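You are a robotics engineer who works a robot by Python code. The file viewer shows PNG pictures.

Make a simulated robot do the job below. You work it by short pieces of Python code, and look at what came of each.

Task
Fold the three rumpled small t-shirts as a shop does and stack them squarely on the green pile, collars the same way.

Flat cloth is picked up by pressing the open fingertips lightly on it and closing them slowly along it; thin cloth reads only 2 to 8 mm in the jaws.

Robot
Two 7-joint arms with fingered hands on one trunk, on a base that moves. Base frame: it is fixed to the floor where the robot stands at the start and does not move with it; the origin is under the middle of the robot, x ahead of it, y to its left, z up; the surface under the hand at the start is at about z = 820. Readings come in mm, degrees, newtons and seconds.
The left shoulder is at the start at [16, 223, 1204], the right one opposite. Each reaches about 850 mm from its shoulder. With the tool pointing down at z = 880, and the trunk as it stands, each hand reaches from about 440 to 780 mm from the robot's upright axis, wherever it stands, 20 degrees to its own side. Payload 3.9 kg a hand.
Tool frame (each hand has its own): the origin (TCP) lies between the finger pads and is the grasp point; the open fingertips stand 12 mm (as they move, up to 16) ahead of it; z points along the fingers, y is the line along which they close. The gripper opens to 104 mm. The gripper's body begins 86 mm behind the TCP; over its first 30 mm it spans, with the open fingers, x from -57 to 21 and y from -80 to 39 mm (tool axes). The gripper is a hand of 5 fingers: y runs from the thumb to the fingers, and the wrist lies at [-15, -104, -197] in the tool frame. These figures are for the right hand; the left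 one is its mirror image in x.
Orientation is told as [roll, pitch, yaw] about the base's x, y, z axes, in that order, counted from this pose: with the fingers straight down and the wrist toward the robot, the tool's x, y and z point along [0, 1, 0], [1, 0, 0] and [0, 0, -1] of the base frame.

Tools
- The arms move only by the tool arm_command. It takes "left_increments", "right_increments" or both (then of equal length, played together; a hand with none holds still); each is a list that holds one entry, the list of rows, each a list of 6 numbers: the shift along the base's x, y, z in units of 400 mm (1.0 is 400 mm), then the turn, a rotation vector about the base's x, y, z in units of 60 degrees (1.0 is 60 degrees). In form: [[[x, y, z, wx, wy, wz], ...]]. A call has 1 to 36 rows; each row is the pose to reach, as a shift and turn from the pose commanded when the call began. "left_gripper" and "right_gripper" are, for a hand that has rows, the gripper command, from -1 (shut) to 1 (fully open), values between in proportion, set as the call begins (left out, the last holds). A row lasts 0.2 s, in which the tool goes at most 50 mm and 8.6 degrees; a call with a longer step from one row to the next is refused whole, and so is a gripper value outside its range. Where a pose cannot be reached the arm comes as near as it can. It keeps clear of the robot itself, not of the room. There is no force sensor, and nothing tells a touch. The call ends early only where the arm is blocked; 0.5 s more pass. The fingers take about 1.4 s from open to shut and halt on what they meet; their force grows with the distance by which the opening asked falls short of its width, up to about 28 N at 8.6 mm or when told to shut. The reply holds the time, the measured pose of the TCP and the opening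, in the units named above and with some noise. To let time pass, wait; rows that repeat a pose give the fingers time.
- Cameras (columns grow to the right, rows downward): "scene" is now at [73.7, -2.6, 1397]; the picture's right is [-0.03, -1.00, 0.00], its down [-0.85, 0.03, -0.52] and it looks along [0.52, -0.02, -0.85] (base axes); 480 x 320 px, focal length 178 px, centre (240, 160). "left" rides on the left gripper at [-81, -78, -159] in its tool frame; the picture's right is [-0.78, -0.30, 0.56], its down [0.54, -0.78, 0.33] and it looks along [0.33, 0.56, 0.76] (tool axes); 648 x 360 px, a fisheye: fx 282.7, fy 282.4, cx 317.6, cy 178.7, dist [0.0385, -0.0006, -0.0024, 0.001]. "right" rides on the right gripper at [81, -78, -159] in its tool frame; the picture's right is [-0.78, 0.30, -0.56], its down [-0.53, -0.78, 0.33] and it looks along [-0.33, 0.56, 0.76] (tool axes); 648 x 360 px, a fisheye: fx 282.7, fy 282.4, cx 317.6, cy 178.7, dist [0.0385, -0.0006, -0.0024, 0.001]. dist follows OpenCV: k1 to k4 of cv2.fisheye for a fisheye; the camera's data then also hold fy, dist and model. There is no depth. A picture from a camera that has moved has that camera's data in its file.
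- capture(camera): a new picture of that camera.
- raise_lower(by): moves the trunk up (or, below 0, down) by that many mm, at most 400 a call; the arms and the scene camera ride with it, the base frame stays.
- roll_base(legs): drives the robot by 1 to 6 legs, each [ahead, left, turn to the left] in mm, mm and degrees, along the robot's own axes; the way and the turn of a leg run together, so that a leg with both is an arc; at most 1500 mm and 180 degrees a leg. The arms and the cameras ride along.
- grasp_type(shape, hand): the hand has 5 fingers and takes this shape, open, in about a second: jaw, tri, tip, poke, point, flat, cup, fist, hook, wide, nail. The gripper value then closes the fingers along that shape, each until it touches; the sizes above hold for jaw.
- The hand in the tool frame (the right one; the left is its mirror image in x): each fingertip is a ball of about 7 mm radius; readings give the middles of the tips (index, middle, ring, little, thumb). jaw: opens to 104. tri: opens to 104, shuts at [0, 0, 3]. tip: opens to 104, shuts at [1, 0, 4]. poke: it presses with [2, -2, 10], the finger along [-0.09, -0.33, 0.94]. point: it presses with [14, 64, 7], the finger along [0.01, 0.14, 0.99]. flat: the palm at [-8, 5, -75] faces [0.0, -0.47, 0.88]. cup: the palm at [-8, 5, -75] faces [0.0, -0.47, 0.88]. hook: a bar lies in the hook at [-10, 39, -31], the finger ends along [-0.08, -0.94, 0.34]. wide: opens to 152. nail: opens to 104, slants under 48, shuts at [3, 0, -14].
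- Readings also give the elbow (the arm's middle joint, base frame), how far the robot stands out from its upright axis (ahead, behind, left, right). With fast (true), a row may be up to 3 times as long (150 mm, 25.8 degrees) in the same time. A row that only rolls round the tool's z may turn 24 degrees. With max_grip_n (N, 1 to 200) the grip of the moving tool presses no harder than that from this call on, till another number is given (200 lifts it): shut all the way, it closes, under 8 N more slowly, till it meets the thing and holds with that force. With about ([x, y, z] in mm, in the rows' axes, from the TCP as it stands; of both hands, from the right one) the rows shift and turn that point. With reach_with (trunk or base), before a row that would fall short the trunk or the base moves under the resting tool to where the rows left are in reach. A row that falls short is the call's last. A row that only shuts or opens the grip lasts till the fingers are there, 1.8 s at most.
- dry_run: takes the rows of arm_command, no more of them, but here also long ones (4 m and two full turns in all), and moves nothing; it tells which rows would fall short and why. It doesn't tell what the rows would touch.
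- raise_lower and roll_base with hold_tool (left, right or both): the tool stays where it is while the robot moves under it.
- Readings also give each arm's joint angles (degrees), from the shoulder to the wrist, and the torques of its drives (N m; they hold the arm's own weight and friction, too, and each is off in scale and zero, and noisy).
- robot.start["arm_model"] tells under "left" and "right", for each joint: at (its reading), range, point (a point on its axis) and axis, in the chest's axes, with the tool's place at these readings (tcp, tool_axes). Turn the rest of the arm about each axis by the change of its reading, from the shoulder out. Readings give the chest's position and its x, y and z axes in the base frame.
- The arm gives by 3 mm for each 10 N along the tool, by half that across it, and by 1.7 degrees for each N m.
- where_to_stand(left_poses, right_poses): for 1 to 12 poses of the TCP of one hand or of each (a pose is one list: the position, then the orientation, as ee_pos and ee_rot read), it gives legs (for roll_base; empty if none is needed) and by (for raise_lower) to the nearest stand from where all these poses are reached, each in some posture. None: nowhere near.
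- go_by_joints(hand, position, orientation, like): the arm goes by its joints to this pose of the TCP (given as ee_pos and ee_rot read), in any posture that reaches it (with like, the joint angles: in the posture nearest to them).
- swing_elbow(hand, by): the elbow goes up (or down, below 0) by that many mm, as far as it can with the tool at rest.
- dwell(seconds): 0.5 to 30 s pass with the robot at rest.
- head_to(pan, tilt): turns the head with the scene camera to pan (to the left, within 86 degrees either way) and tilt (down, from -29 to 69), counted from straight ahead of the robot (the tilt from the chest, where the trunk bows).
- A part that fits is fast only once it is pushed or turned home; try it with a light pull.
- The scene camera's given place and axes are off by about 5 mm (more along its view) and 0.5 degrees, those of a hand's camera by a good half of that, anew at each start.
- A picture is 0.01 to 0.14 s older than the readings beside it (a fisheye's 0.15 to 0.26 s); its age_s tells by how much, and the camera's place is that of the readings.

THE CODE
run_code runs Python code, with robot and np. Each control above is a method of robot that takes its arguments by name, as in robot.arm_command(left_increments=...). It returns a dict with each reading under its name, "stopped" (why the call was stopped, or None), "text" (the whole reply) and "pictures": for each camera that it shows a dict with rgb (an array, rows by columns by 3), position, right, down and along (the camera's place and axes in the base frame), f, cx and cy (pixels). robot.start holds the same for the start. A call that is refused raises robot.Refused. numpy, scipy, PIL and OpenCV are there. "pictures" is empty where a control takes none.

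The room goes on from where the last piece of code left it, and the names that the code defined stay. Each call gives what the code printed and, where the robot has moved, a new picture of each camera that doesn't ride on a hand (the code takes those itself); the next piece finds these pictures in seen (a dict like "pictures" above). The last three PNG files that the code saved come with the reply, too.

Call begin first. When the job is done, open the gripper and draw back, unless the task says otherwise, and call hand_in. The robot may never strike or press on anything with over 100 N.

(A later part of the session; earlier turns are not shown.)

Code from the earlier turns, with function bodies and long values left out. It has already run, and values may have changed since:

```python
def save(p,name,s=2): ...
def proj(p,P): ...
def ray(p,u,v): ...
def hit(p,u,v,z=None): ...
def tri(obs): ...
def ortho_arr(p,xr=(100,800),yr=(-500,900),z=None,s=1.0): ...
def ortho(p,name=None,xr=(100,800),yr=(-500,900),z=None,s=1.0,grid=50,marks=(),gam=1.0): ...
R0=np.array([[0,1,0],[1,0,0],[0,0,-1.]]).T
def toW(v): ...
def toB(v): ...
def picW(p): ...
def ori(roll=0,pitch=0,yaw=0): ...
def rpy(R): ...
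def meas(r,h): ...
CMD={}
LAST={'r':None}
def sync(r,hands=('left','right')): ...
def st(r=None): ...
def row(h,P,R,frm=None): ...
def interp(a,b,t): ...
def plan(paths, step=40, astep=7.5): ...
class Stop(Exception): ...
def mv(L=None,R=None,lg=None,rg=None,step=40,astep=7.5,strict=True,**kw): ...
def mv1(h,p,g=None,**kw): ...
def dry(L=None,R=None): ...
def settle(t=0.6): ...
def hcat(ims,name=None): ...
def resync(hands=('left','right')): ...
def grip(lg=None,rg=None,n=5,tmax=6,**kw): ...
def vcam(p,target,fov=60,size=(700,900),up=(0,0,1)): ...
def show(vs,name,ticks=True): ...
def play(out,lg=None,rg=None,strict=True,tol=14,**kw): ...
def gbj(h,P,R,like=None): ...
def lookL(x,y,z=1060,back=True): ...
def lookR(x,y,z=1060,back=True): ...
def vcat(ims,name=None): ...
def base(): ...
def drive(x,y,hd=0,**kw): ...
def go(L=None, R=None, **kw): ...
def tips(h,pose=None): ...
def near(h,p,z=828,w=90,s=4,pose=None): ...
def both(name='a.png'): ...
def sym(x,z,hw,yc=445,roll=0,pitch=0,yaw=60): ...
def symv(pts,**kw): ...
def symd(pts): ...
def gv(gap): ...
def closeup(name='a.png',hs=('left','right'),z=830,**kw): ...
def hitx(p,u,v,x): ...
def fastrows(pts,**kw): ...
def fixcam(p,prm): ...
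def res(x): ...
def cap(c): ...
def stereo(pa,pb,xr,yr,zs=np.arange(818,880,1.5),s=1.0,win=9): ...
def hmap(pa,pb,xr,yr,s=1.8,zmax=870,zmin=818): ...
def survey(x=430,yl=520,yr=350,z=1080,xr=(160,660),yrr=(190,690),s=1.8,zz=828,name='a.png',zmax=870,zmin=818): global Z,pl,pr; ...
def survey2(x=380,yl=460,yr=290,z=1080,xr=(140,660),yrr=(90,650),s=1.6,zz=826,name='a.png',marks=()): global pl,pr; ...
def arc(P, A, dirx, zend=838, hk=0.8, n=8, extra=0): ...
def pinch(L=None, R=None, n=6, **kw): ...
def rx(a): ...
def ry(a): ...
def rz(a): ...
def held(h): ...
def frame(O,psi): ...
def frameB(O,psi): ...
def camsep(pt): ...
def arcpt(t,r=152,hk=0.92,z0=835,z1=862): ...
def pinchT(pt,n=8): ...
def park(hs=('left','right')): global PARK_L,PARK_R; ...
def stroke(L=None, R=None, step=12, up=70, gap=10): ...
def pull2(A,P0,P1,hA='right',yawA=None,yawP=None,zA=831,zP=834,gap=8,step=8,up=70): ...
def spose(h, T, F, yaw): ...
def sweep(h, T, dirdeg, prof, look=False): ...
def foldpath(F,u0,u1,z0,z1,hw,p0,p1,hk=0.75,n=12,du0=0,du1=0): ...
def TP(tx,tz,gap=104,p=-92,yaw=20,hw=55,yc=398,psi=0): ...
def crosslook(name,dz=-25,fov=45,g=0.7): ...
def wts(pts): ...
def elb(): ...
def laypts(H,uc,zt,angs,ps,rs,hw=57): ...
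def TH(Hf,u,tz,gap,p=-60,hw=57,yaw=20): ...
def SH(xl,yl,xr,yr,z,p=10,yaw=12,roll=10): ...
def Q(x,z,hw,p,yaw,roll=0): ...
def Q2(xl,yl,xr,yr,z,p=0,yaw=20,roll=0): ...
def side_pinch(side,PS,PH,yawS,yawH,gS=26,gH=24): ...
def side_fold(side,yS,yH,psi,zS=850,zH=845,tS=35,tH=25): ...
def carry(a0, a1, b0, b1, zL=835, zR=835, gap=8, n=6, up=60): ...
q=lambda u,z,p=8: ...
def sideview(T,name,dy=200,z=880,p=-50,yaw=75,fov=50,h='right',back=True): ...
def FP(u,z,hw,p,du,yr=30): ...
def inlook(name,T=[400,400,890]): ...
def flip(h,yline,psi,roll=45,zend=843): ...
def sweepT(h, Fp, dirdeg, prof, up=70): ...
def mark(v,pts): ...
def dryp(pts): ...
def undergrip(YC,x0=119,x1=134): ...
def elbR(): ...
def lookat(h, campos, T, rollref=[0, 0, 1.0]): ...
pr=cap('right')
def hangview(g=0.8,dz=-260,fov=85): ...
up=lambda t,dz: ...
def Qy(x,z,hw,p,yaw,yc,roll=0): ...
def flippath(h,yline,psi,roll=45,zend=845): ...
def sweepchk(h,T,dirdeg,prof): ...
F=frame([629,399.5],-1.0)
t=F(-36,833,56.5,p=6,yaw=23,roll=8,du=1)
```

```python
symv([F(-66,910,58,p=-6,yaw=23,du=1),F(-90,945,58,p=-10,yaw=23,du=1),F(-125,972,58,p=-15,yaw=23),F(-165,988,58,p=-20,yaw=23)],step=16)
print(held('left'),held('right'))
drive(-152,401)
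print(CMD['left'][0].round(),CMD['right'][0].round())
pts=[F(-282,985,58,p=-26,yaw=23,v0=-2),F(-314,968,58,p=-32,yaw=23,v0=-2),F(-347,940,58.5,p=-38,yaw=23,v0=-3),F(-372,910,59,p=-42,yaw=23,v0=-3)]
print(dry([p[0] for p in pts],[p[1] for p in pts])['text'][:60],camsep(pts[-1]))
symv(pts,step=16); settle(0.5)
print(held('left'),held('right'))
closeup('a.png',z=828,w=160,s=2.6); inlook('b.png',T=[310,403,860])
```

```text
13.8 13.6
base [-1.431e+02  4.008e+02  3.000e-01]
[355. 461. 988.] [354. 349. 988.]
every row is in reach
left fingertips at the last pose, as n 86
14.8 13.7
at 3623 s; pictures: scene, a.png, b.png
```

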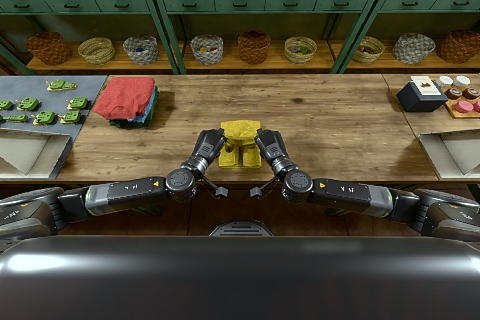

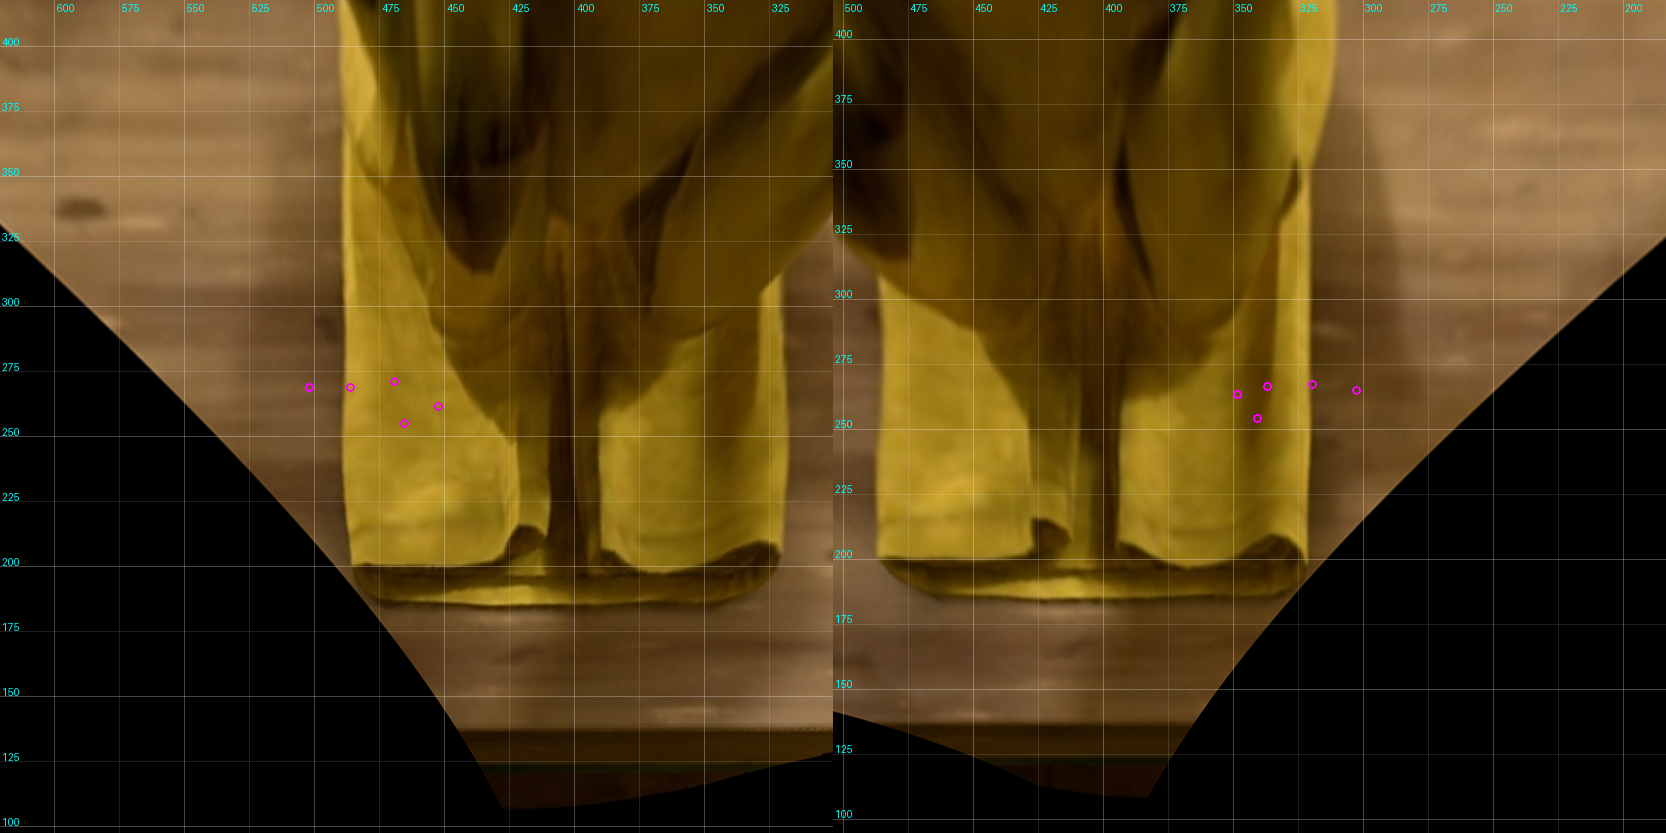

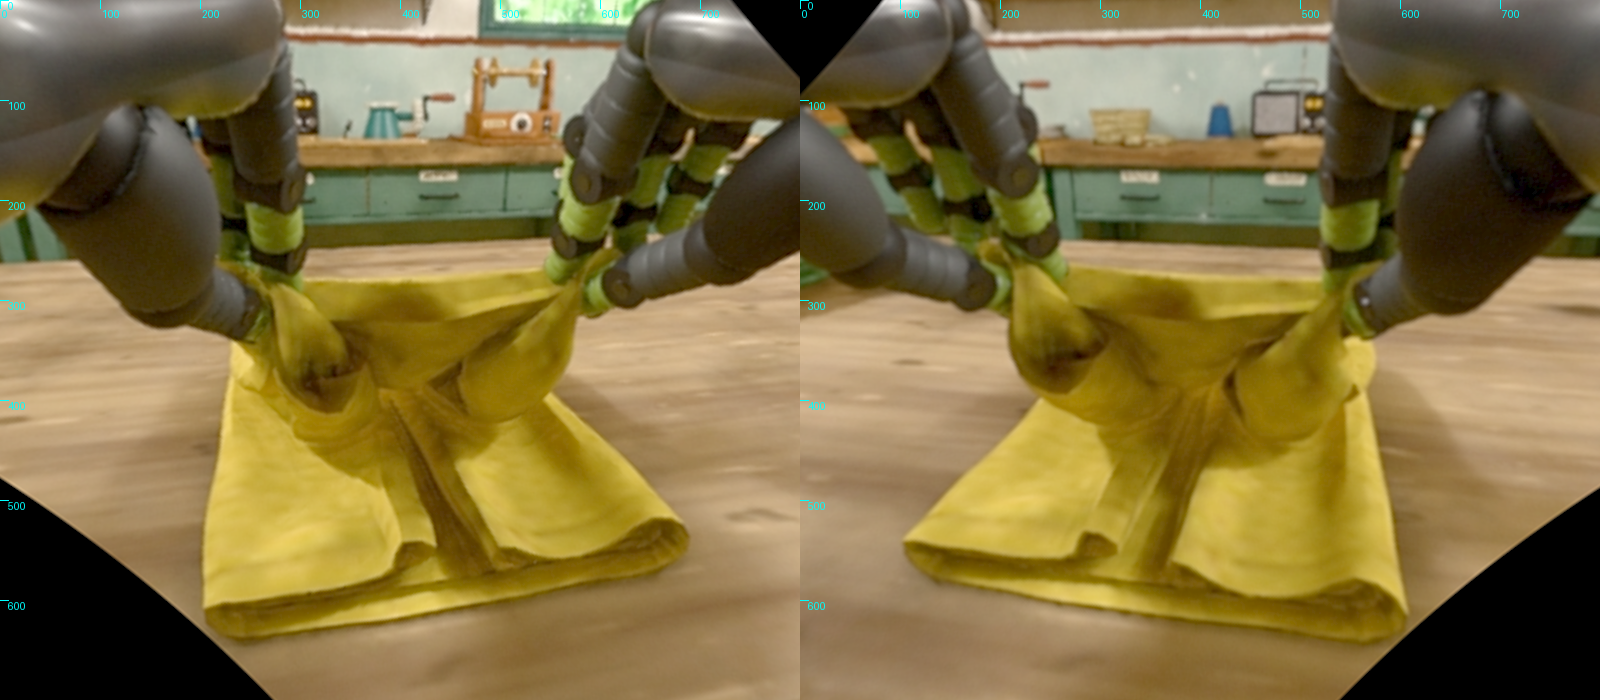

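```python
pts=[F(-387,888,60,p=-44,yaw=23,v0=-2),F(-395,864,61,p=-46,yaw=23,v0=-2),F(-399,858,62,p=-48,yaw=23,v0=-2)]
symv(pts,step=9); settle(0.5); print(held('left'),held('right'))
grip(gv(18),gv(18))
symv([F(-420,860,64,p=-48,yaw=23,v0=-2),F(-445,868,68,p=-48,yaw=23,v0=-2)],step=8)
inlook('b.png',T=[280,404,850])
symv([F(-445,920,80,p=-42,yaw=23),F(-370,1020,120,p=-20,yaw=23)],step=25)
park()
survey(310,490,320,z=1060,xr=(140,480),yrr=(265,545),s=3,zz=848,zmax=890,zmin=820)
ortho(pr,'c.png',xr=(140,480),yr=(265,545),z=848,s=3)
```

```text
15.5 13.7
gaps 19.3 16.0 t 3627.3
at 3642 s; pictures: scene, b.png, a.png, c.png
```

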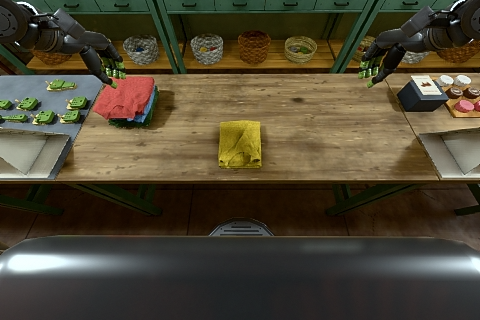

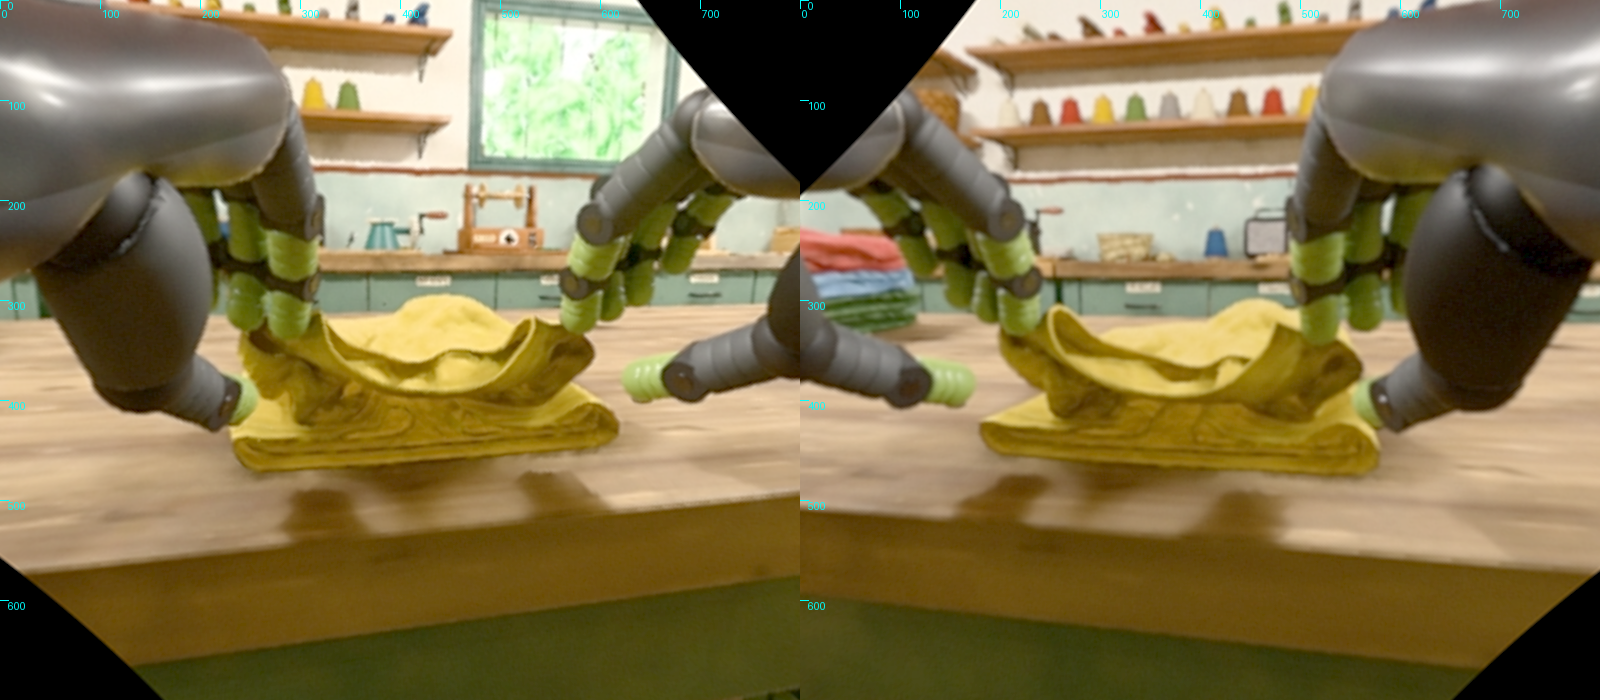

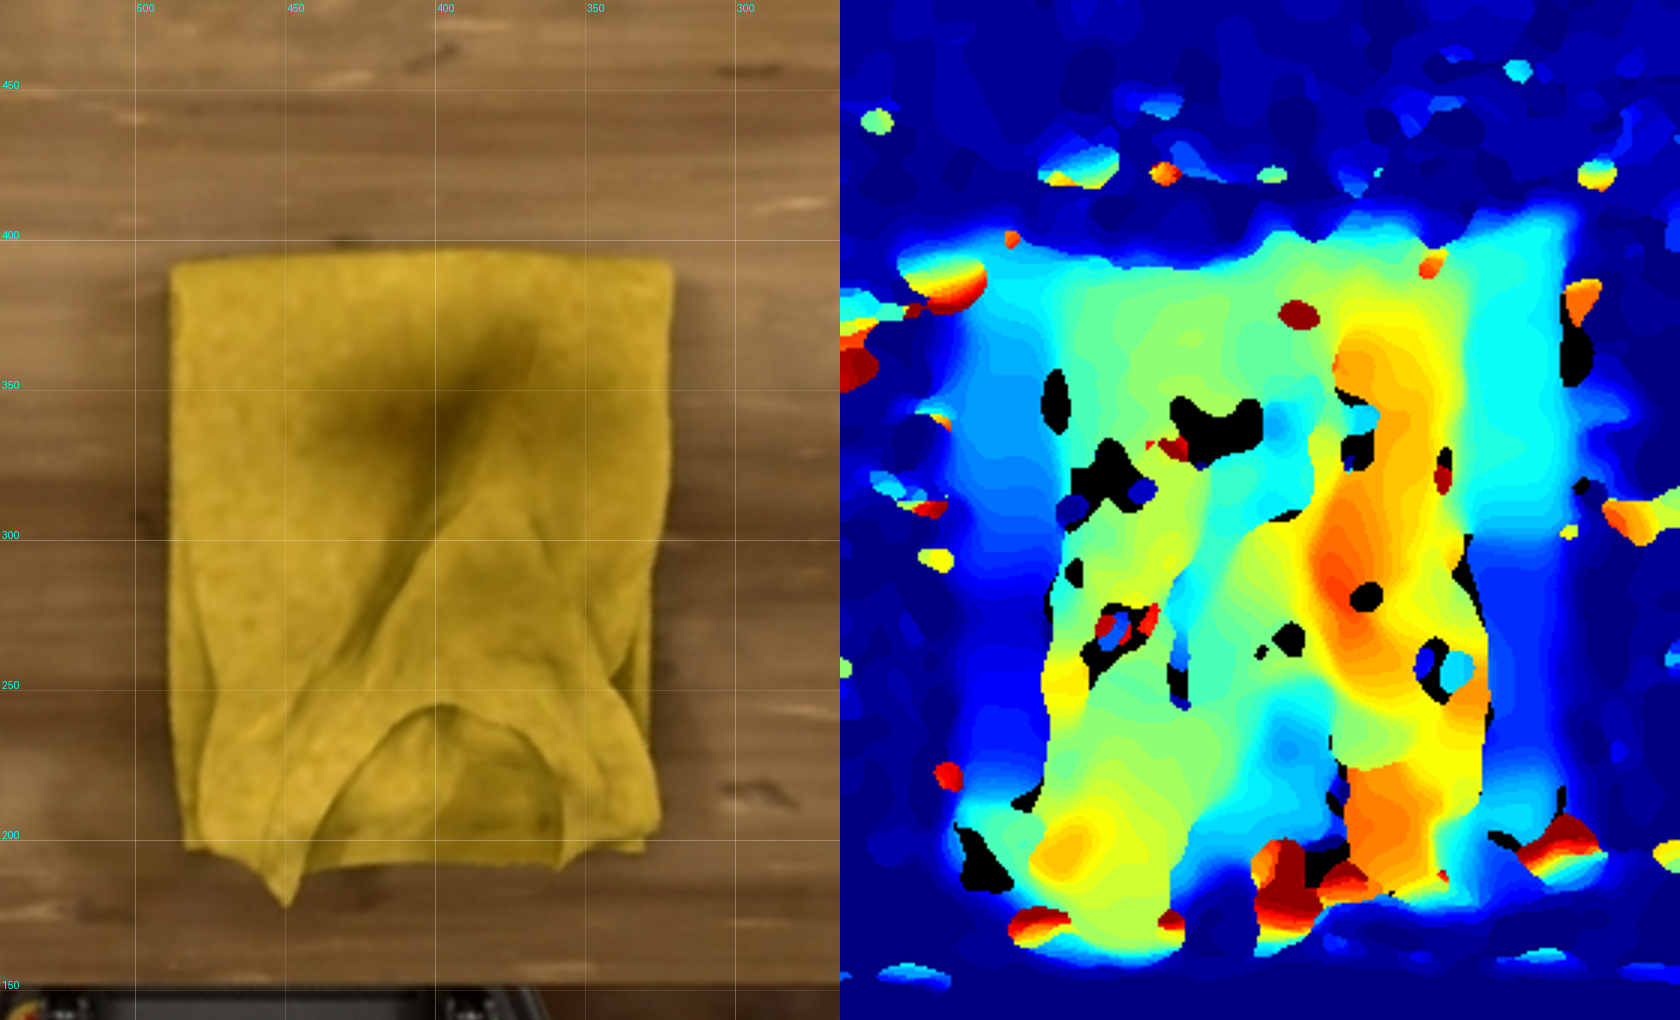

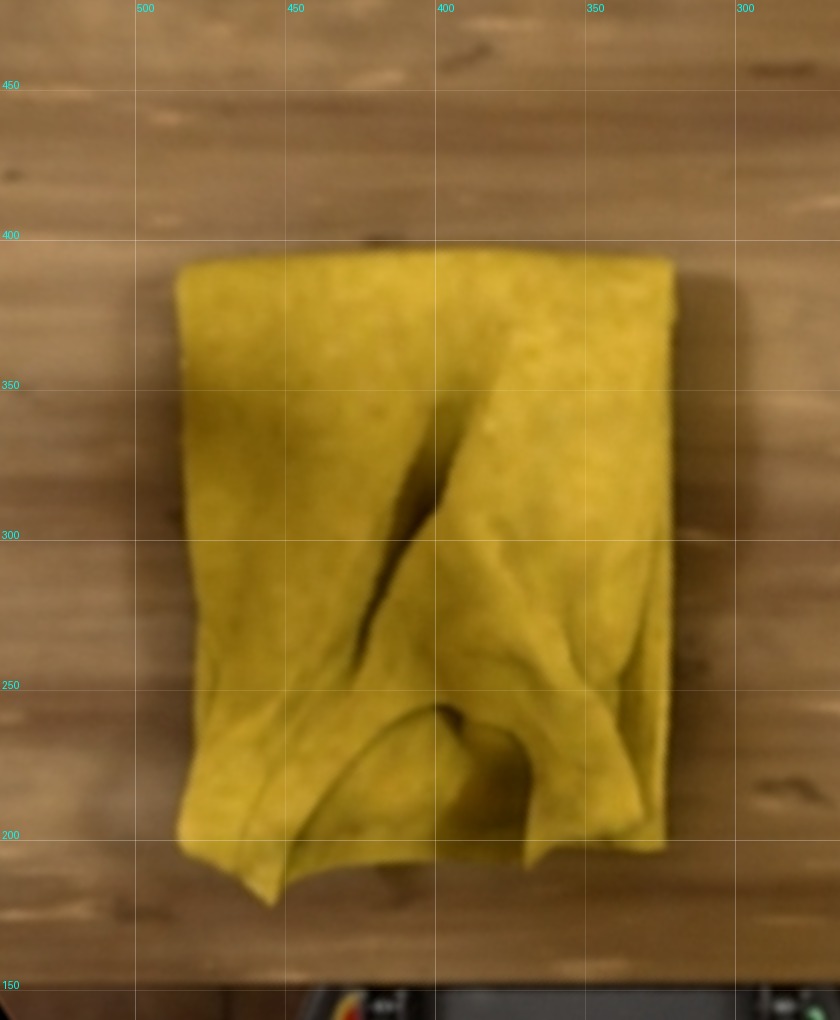

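```python
sweepT('right',[277,445,843],-92,[(58,850),(84,848)])
mv(R=([330,300,980],ori(0,0,40)))
sweepT('right',[285,366,846],187,[(40,854),(60,852),(80,848),(100,840),(112,836)])
park(('right',))
survey(310,490,320,z=1060,xr=(140,480),yrr=(265,545),s=3,zz=848,zmax=890,zmin=820)
ortho(pr,'c.png',xr=(140,480),yr=(265,545),z=848,s=3)
```

```text
[[270. 443. 849.]
 [287. 444. 849.]
 [303. 443. 852.]
 [318. 446. 865.]
 [273. 361. 855.]]
[[281. 368. 851.]
 [281. 352. 851.]
 [285. 336. 855.]
 [284. 319. 873.]
 [171. 349. 842.]]
at 3678 s; pictures: scene, a.png, c.png
```

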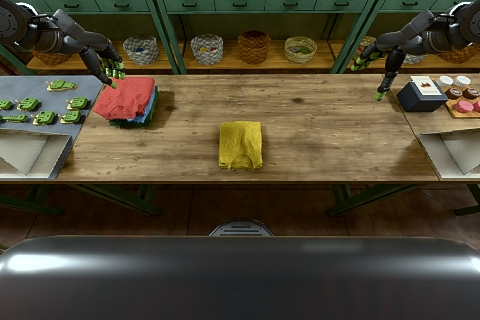

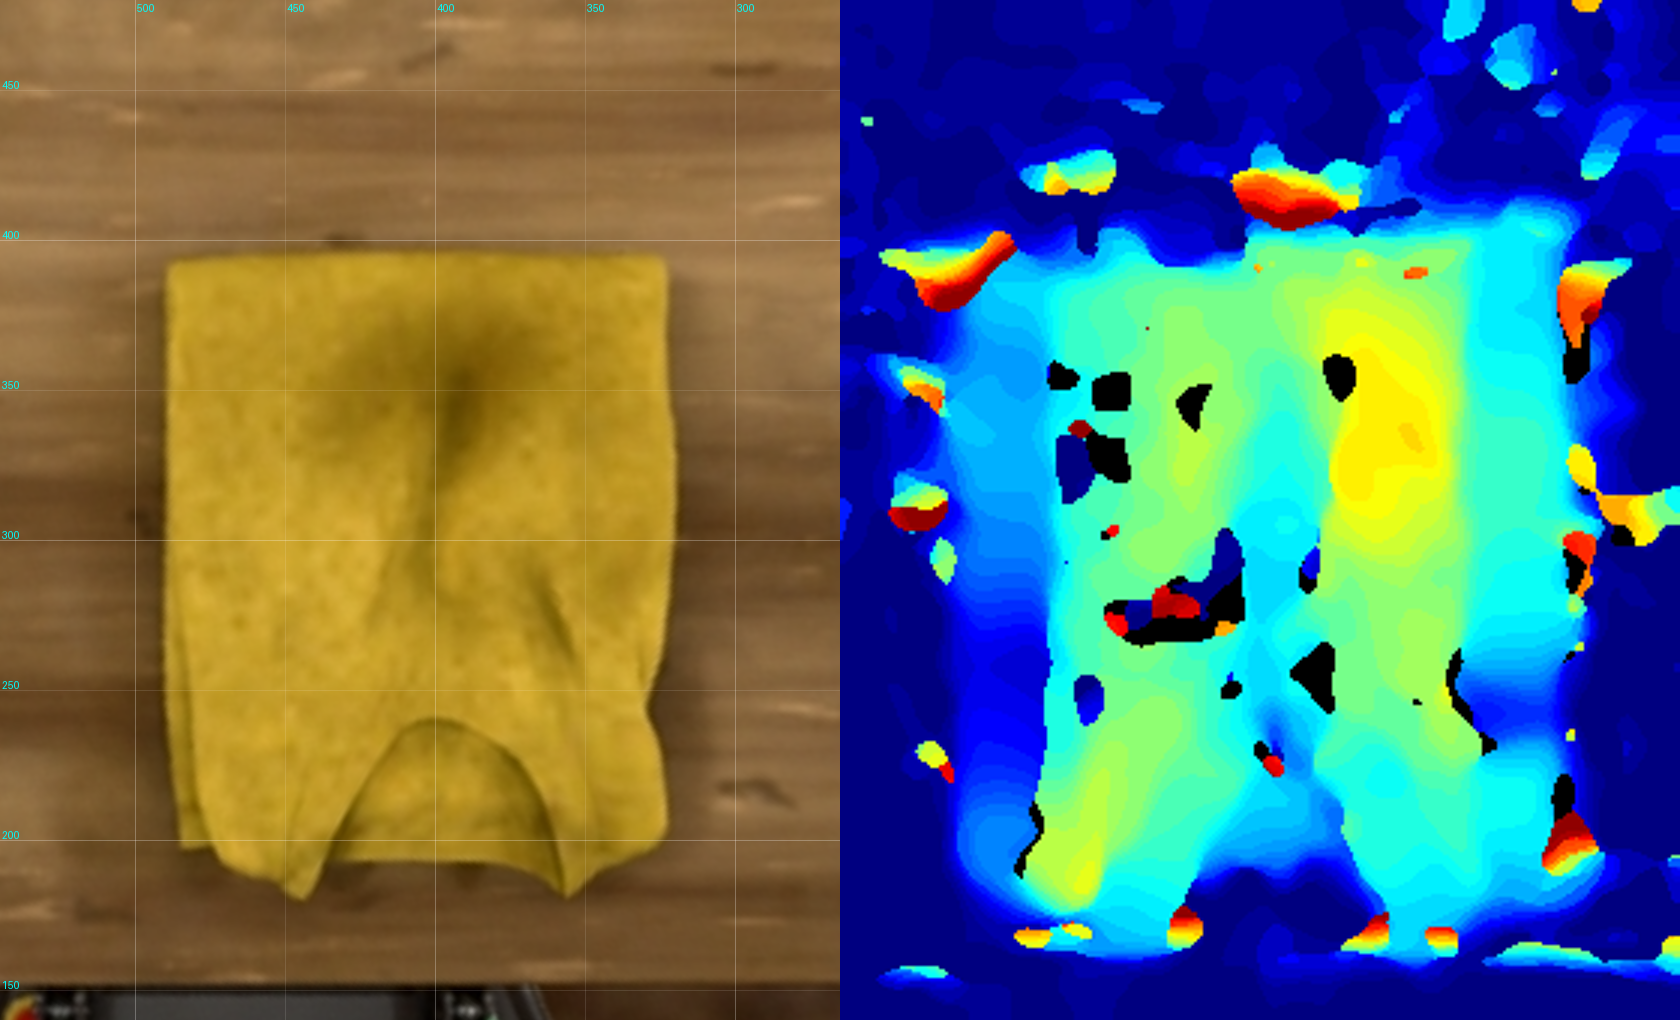

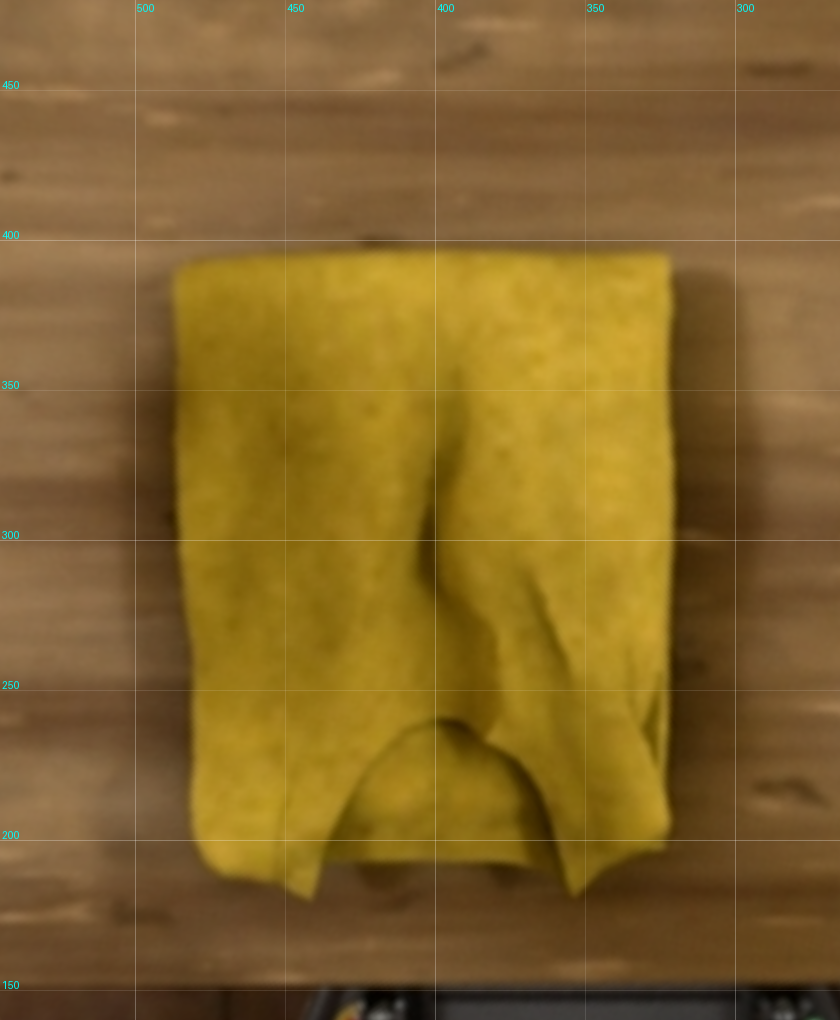

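```python
sweepT('left',[266,428,843],155,[(45,853),(70,848),(92,843)])
park(('left',))
survey2(310,490,320,z=1060,xr=(140,480),yrr=(265,545),s=2.6,zz=846,name='b.png')
v=sideview([290,325,835],None,dy=190,z=875,fov=60)
mark(v,[([x,322,820],str(x)) for x in range(175,426,25)]+[([300,322,z],str(z)) for z in (840,860)]).save('a.png')
```

```text
[[259. 426. 850.]
 [267. 440. 850.]
 [275. 456. 855.]
 [282. 469. 869.]
 [180. 469. 852.]]
[222. -18. 917.]
at 3709 s; pictures: scene, b.png, a.png
```

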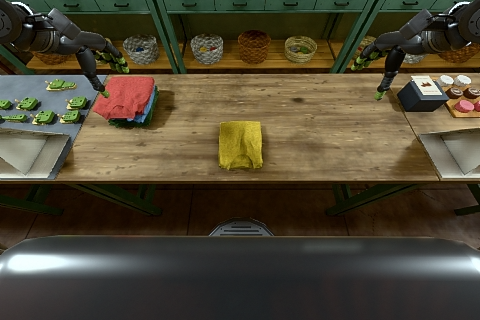

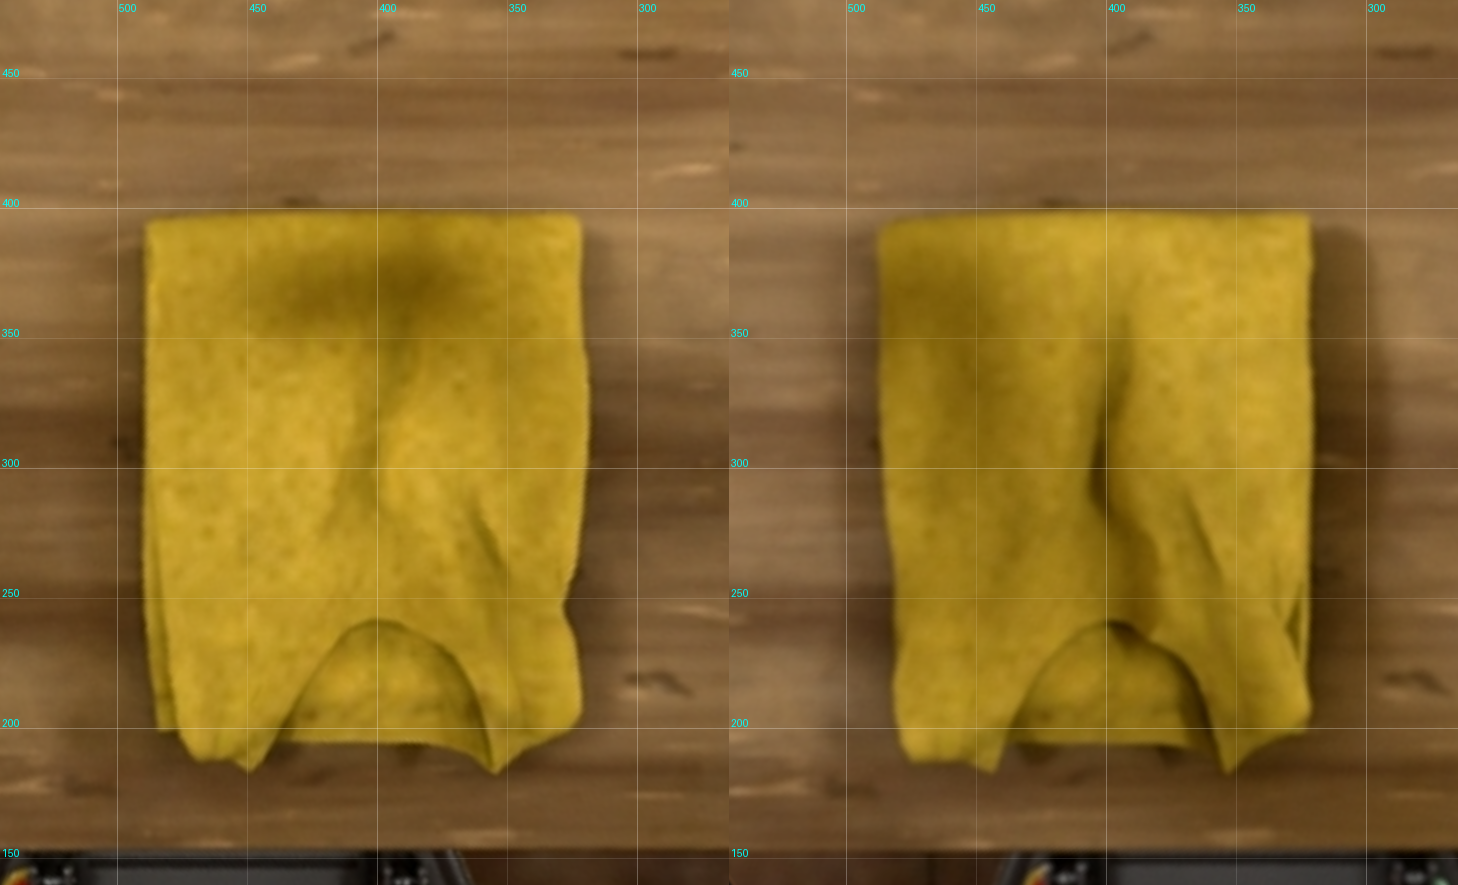

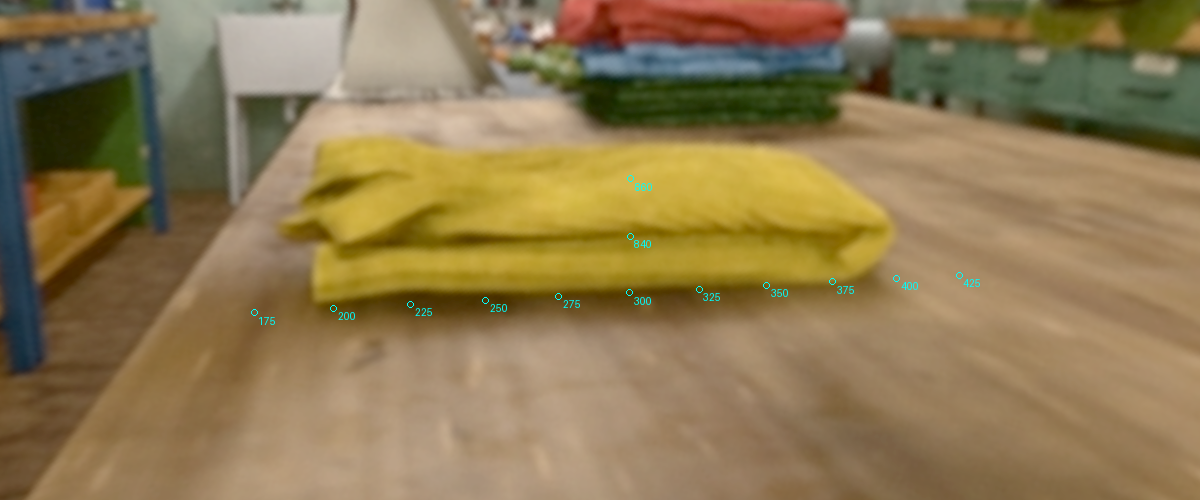

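```python
symv([frame([492,400],0)(-160,1100,150,p=-10,roll=0,yaw=20)],step=30,strict=False)
r=robot.swing_elbow(hand='left',by=-150); sync(r); print(elb())
drive(-150,540)
r=robot.head_to(pan=30,tilt=50); sync(r)
pose=([270,880,930],rz(-5)@ry(-62)@R0)
t=dry(L=[([330,800,1050],rz(-15)@ry(-40)@R0),pose])['text']; print(t[:300])
```

```text
[  86.  779. 1067.]
base [-149.6  538.8    0. ]
every row is in reach
left fingertips at the last pose, as now bent (base frame): [[226.0, 892.0, 969.0], [226.0, 909.0, 968.0], [223.0, 926.0, 971.0], [211.0, 940.0, 978.0], [182.0, 899.0, 888.0]]
at 3716 s; pictures: scene
```

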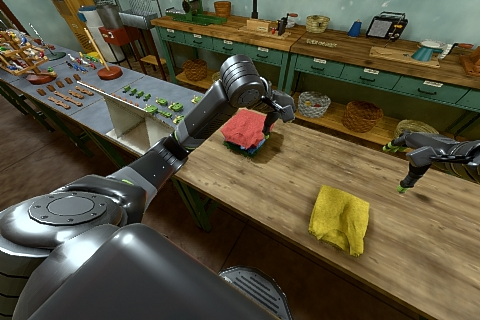

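```python
pose=([250,930,925],rz(-5)@ry(-62)@R0)
pts=[([330,800,1050],rz(-15)@ry(-40)@R0),([270,880,960],rz(-8)@ry(-58)@R0),pose]
t=dry(L=pts)['text']; print(t[:100])
mv(L=pts[:2],lg=gv(10),step=25); print(elb()); mv(L=pose,step=20); print(elb()); settle(0.6)
a=cap('left'); print(a['position'].round())
v=vcam(a,[480,868,875],42,(1300,700))
mark(v,[([480,y,z],str(y)) for y in (768,783,958,973) for z in (820,850,880,910)]).save('a.png'); VF=v
```

```text
every row is in reach
left fingertips at the last pose, as now bent (base frame): [[202.0, 940.0, 96
[-253.  947. 1000.]
[-263.  953. 1009.]
[ 58. 865. 928.]
at 3721 s; pictures: scene, a.png
```

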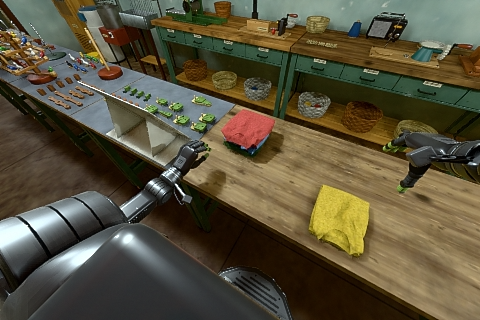

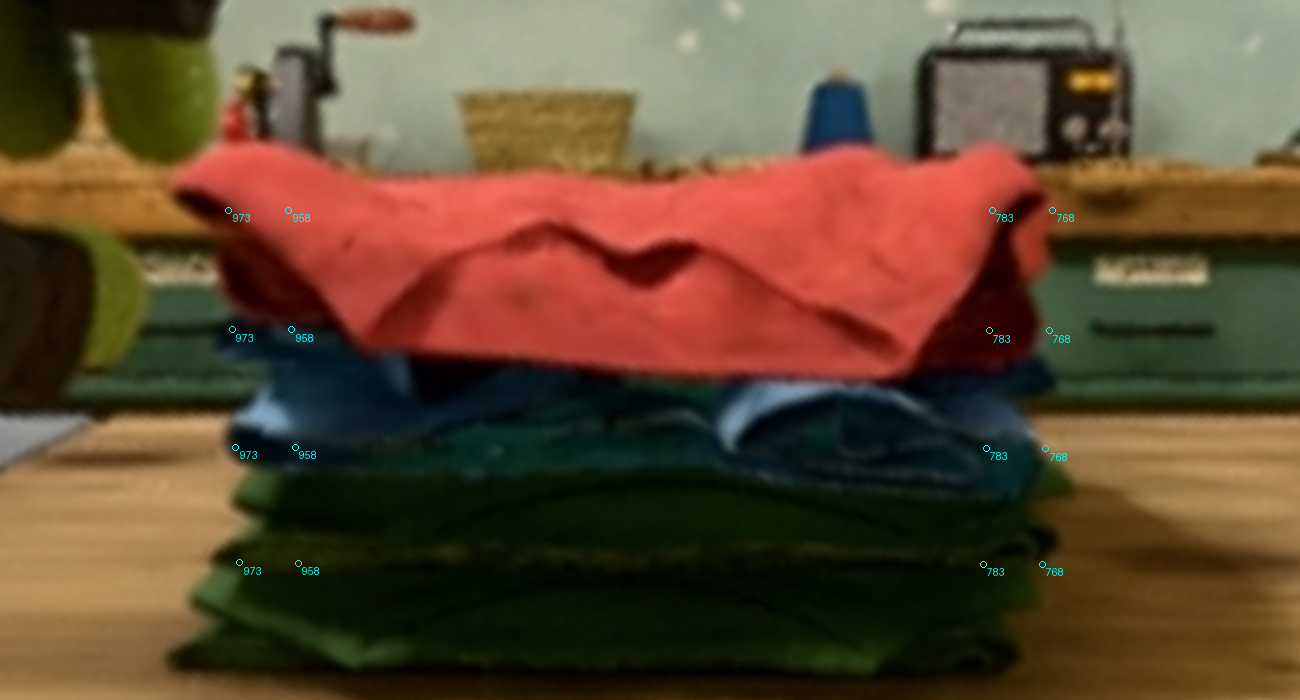

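```python
mv(L=[([270,880,980],rz(-8)@ry(-55)@R0),([330,780,1080],rz(-15)@ry(-30)@R0),([330,690,1100],rz(-20)@ry(-10)@R0)],step=25); print(elb())
r=robot.head_to(pan=0,tilt=62); sync(r)
drive(-237,404); park(); st()
YC=404.5
F1=frame([0,YC],0.2); F2=frame([0,YC],0)
a=F1(262,844,56,p=-10,yaw=24); b=F2(164,844,56,p=-10,yaw=24); print(camsep(a))
print(dry([a[0],b[0]],[a[1],b[1]])['text'][:80])
symv([F1(280,1000,100,p=-10,yaw=24)],lg=gv(10),rg=gv(10))
go(*F1(262,890,56,p=-10,yaw=24))
symv([a],step=10); settle(0.5); st()
symv([b],step=8); settle(0.5); st()
symv([F2(164,900,58,p=-10,yaw=24)],step=12)
symv([F2(200,1000,110,p=-10,yaw=24)],step=30)
survey2(200,490,320,z=1060,xr=(30,370),yrr=(265,545),s=3,zz=842)
```

```text
[  73.  934. 1072.]
base [-2.390e+02  4.051e+02  2.000e-01]
left [ 213.2  725.5 1119.8] [  0.1  -0.1 -10. ] gap 9.2 err [ 2.2  0.4 -0.2] q [43.6, 51.6, -11.8, 115.7, 59.1, -100.2, 20.8] elb [ -72.  881. 1109.]
right [ 209.3   83.9 1121.1] [-0.1  0.2 10.2] gap 93.3 err [-1.7 -1.2  1.1] q [68.3, 71.7, -49.9, 116.0, 73.2, -78.4, 30.6] elb [-117. -122. 1214.]
base [-239.  405.] 0.2 chest [-268.  405. 1247.] t 3731.0 stopped None
84
every row is in reach
left fingertips at the last pose, as now bent (base frame)
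left [260.2 461.4 847.3] [ -4.8 -12.9 -24.1] gap 9.2 err [-1.6 -0.   3.3] q [23.0, 21.3, -39.0, 98.4, 20.3, -53.2, 19.8] elb [-94. 734. 967.]
right [262.3 351.5 843.4] [  5.3 -13.3  24.5] gap 13.3 err [ 0.1  2.1 -0.6] q [41.6, 33.4, -67.7, 97.5, 19.8, -44.1, 47.4] elb [ -38.   15. 1039.]
base [-239.  405.] 0.2 chest [-268.  404. 1247.] t 3738.3 stopped None
left [161.5 458.9 846.9] [ -4.8 -12.9 -24.1] gap 9.2 err [-2.5 -1.6  2.9] q [8.7, 25.1, -38.7, 116.7, 10.3, -57.7, 25.8] elb [-170.  755.  954.]
right [162.8 349.1 842. ] [  5.3 -13.4  24.4] gap 5.1 err [-1.2  0.6 -2. ] q [29.5, 39.4, -66.7, 115.8, 6.2, -52.0, 55.5] elb [ -92.  -14. 1021.]
base [-239.  405.] 0.2 chest [-268.  406. 1247.] t 3742.1 stopped None
at 3754 s; pictures: scene, a.png
```

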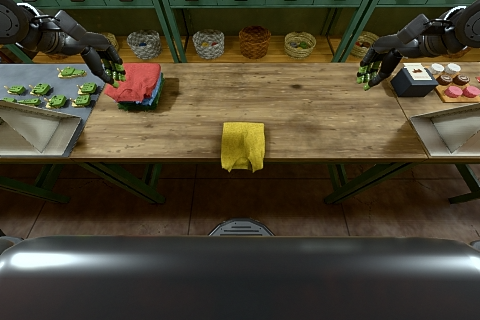

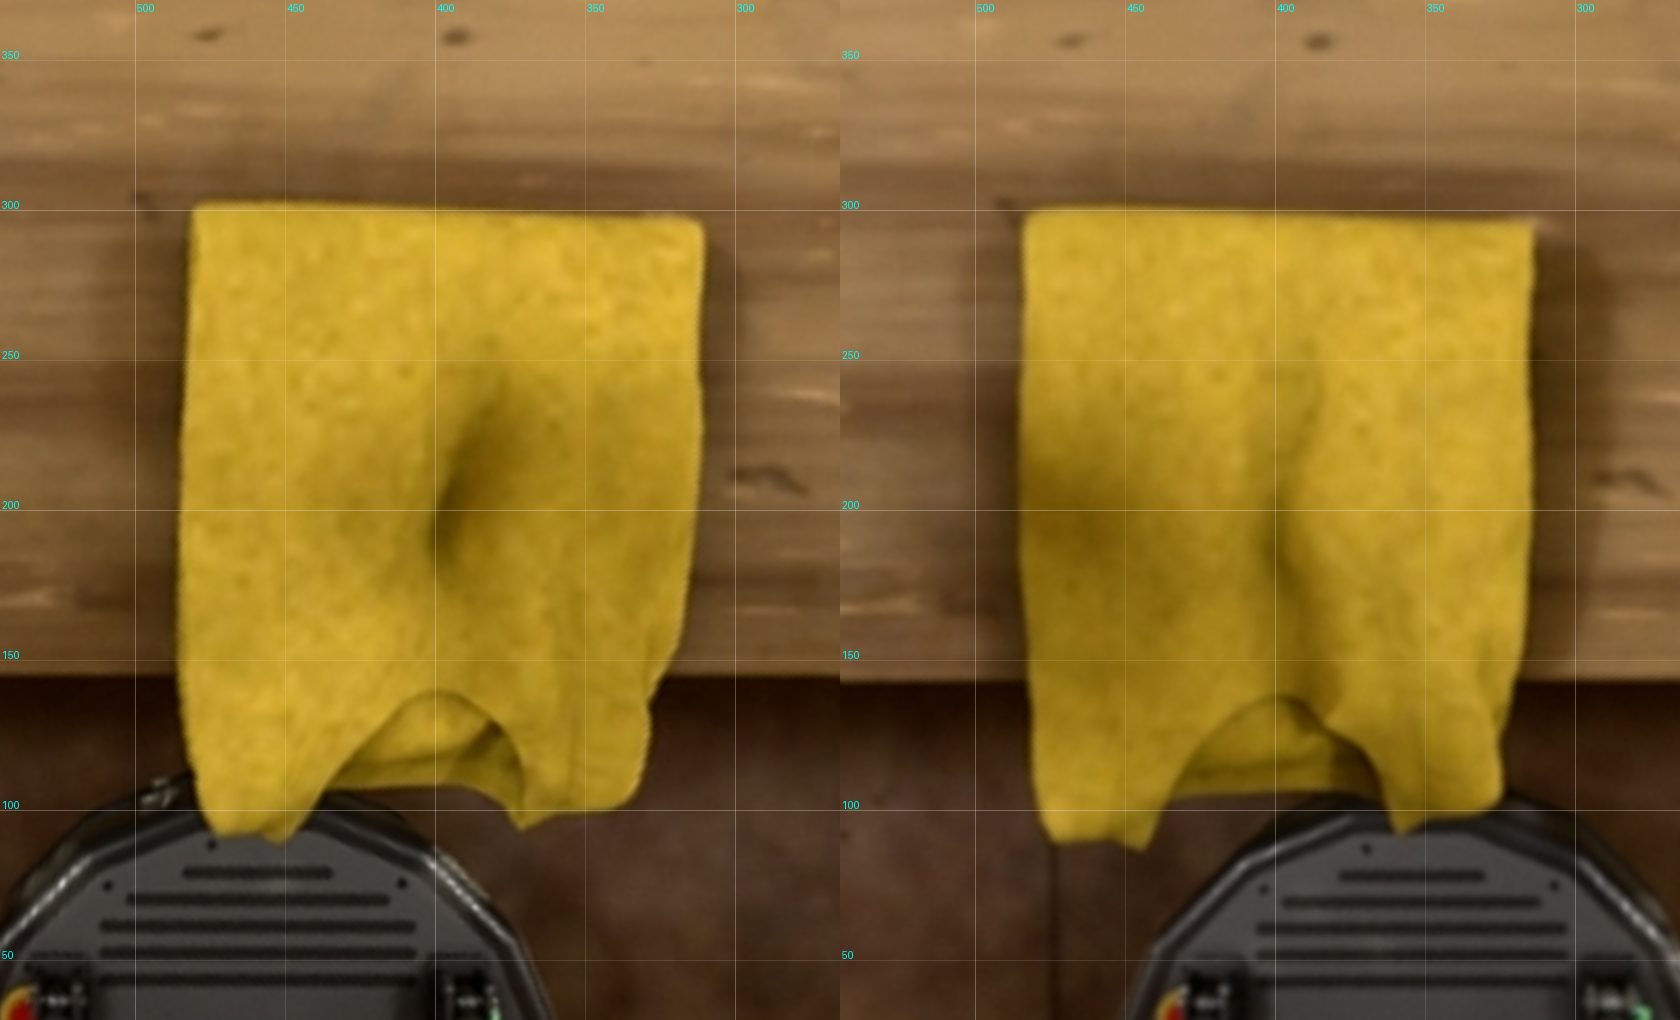

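```python
YC=403; G=frameB([0,YC],0)
pts=[G(240,1010,160,p=-20,yaw=20),G(190,960,130,p=-40,yaw=20),G(150,915,125,p=-62,yaw=20),G(95,880,115,p=-82,yaw=20),G(50,840,95,p=-90,yaw=20),TP(50,748,yc=YC)]
t=dryp(pts); print(t)
if t[0].startswith('every'):
    symv(pts[:1],lg=1,rg=1,step=30); grip(1,1,n=2); symv(pts[1:],step=22); settle(0.5); st()
    V=inlook('a.png',T=[130,YC,810])
```

```text
('every row is in reach\nleft ', 18)
gaps 97.6 99.1 t 3756.5
left [ 43.2 459.4 808.6] [177.7 -87.9 162.5] gap 97.6 err [-3.   0.1  2.2] q [-14.5, 5.4, -30.1, 59.8, 6.3, 85.4, -9.4] elb [-295.  648.  925.]
right [ 46.5 351.2 803.7] [ 176.3  -87.6 -156.1] gap 99.1 err [ 0.3  4.6 -2.7] q [0.6, 17.0, -68.7, 58.0, -138.8, -94.5, 153.0] elb [-219.  107.  929.]
base [-239.  405.] 0.2 chest [-270.  406. 1246.] t 3763.0 stopped None
at 3763 s; pictures: scene, a.png
```

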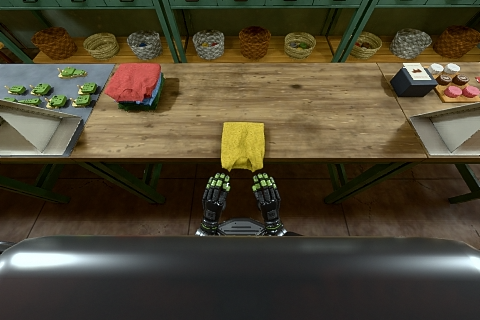

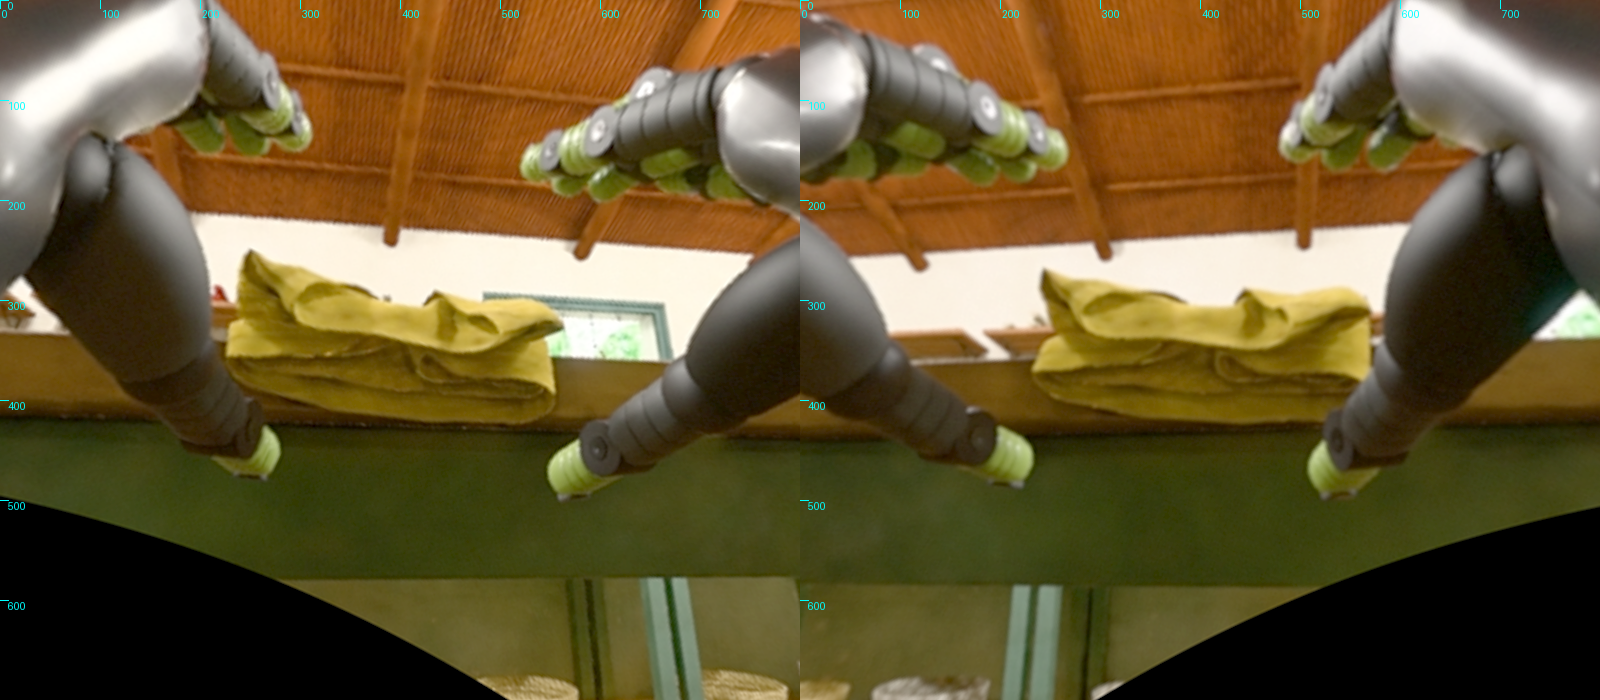

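```python
for a_,b_ in [((450,420),(448,422)),((530,418),(545,417)),((234,381),(238,380)),((250,251),(245,270)),((563,325),(578,312))]:
    X,e=tri([(V[0],*a_),(V[1],*b_)]); print(X.round(),np.round(e,1))
lift=[G(136,860,56,p=-86,yaw=20),G(160,915,56,p=-72,yaw=20),G(205,965,56,p=-58,yaw=20),G(260,1005,56,p=-48,yaw=20),G(300,1050,56,p=-42,yaw=20),G(330,1150,56,p=-42,yaw=20)]
pp=[TP(141,750,yc=YC),TP(134,821,gap=4,p=-90,yc=YC)]+lift
pl_=plan({'left':[p[0] for p in pp],'right':[p[1] for p in pp]},45,8); print(len(pl_['left']))
print(dry(pl_['left'],pl_['right'])['text'][:400])
print([(j['range']) for j in robot.start['arm_model']['left']['joints']] if 'joints' in robot.start['arm_model']['left'] else robot.start['arm_model']['left'])
```

```text
[123. 380. 773.] [1. 1.]
[138. 335. 778.] [1.4 1.4]
[118. 480. 791.] [2.9 2.9]
[107. 477. 847.] [0.5 0.5]
[131. 316. 827.] [1. 1.]
16
every row is in reach
left fingertips at the last pose, as now bent (base frame): [[333.0, 464.0, 1189.0], [339.0, 480.0, 1189.0], [342.0, 496.0, 1192.0], [331.0, 516.0, 1205.0], [250.0, 494.0, 1112.0]]
right fingertips at the last pose, as now bent (base frame): [[340.0, 397.0, 1184.0], [348.0, 382.0, 1184.0], [353.0, 366.0, 1186.0], [346.0, 346.0, 1200.0], [261.0, 355.0, 1106.0]]
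{'at': [80.7, 41.04, -50.55, 100.06, 57.07, -98.75, 44.21], 'range': [[-66.0, 170.0], [-23.0, 147.0], [-147.0, 147.0], [2.0, 144.0], [-164.0, 164.0], [-115.0, 115.0], [-172.0, 172.0]], 'point': [[38.3, 153.8, 0.6], [38.3, 223.3, 0.6], [111.5, 287.8, -11.3], [294.3, 426.7, -28.2], [355.8, 371.1, 25.5], [451.0, 229.6, 140.4], [485.1, 229.6, 97.2]], 'axis': [[0.0, -1.0, 0.0002], [0.1602, 0.0002, 0.9871], [-0.7445, -0.6566, 0.121], [0.2881, -0.4795, -0.8289], [-0.463, 0.688, -0.5589], [-0.5469, -0.7179, -0.4307], [-0.619, 0.0003, 0.7854]], 'slides': [False, False, False, False, False, False, False], 'tcp': [559.7, 214.5, -54.5], 'tool_axes': [[-0.001, 1.0, -0.0012], [0.9998, 0.001, 0.0217], [0.0217, -0.0012, -0.9998]]}
at 3765 s; pictures: scene
```

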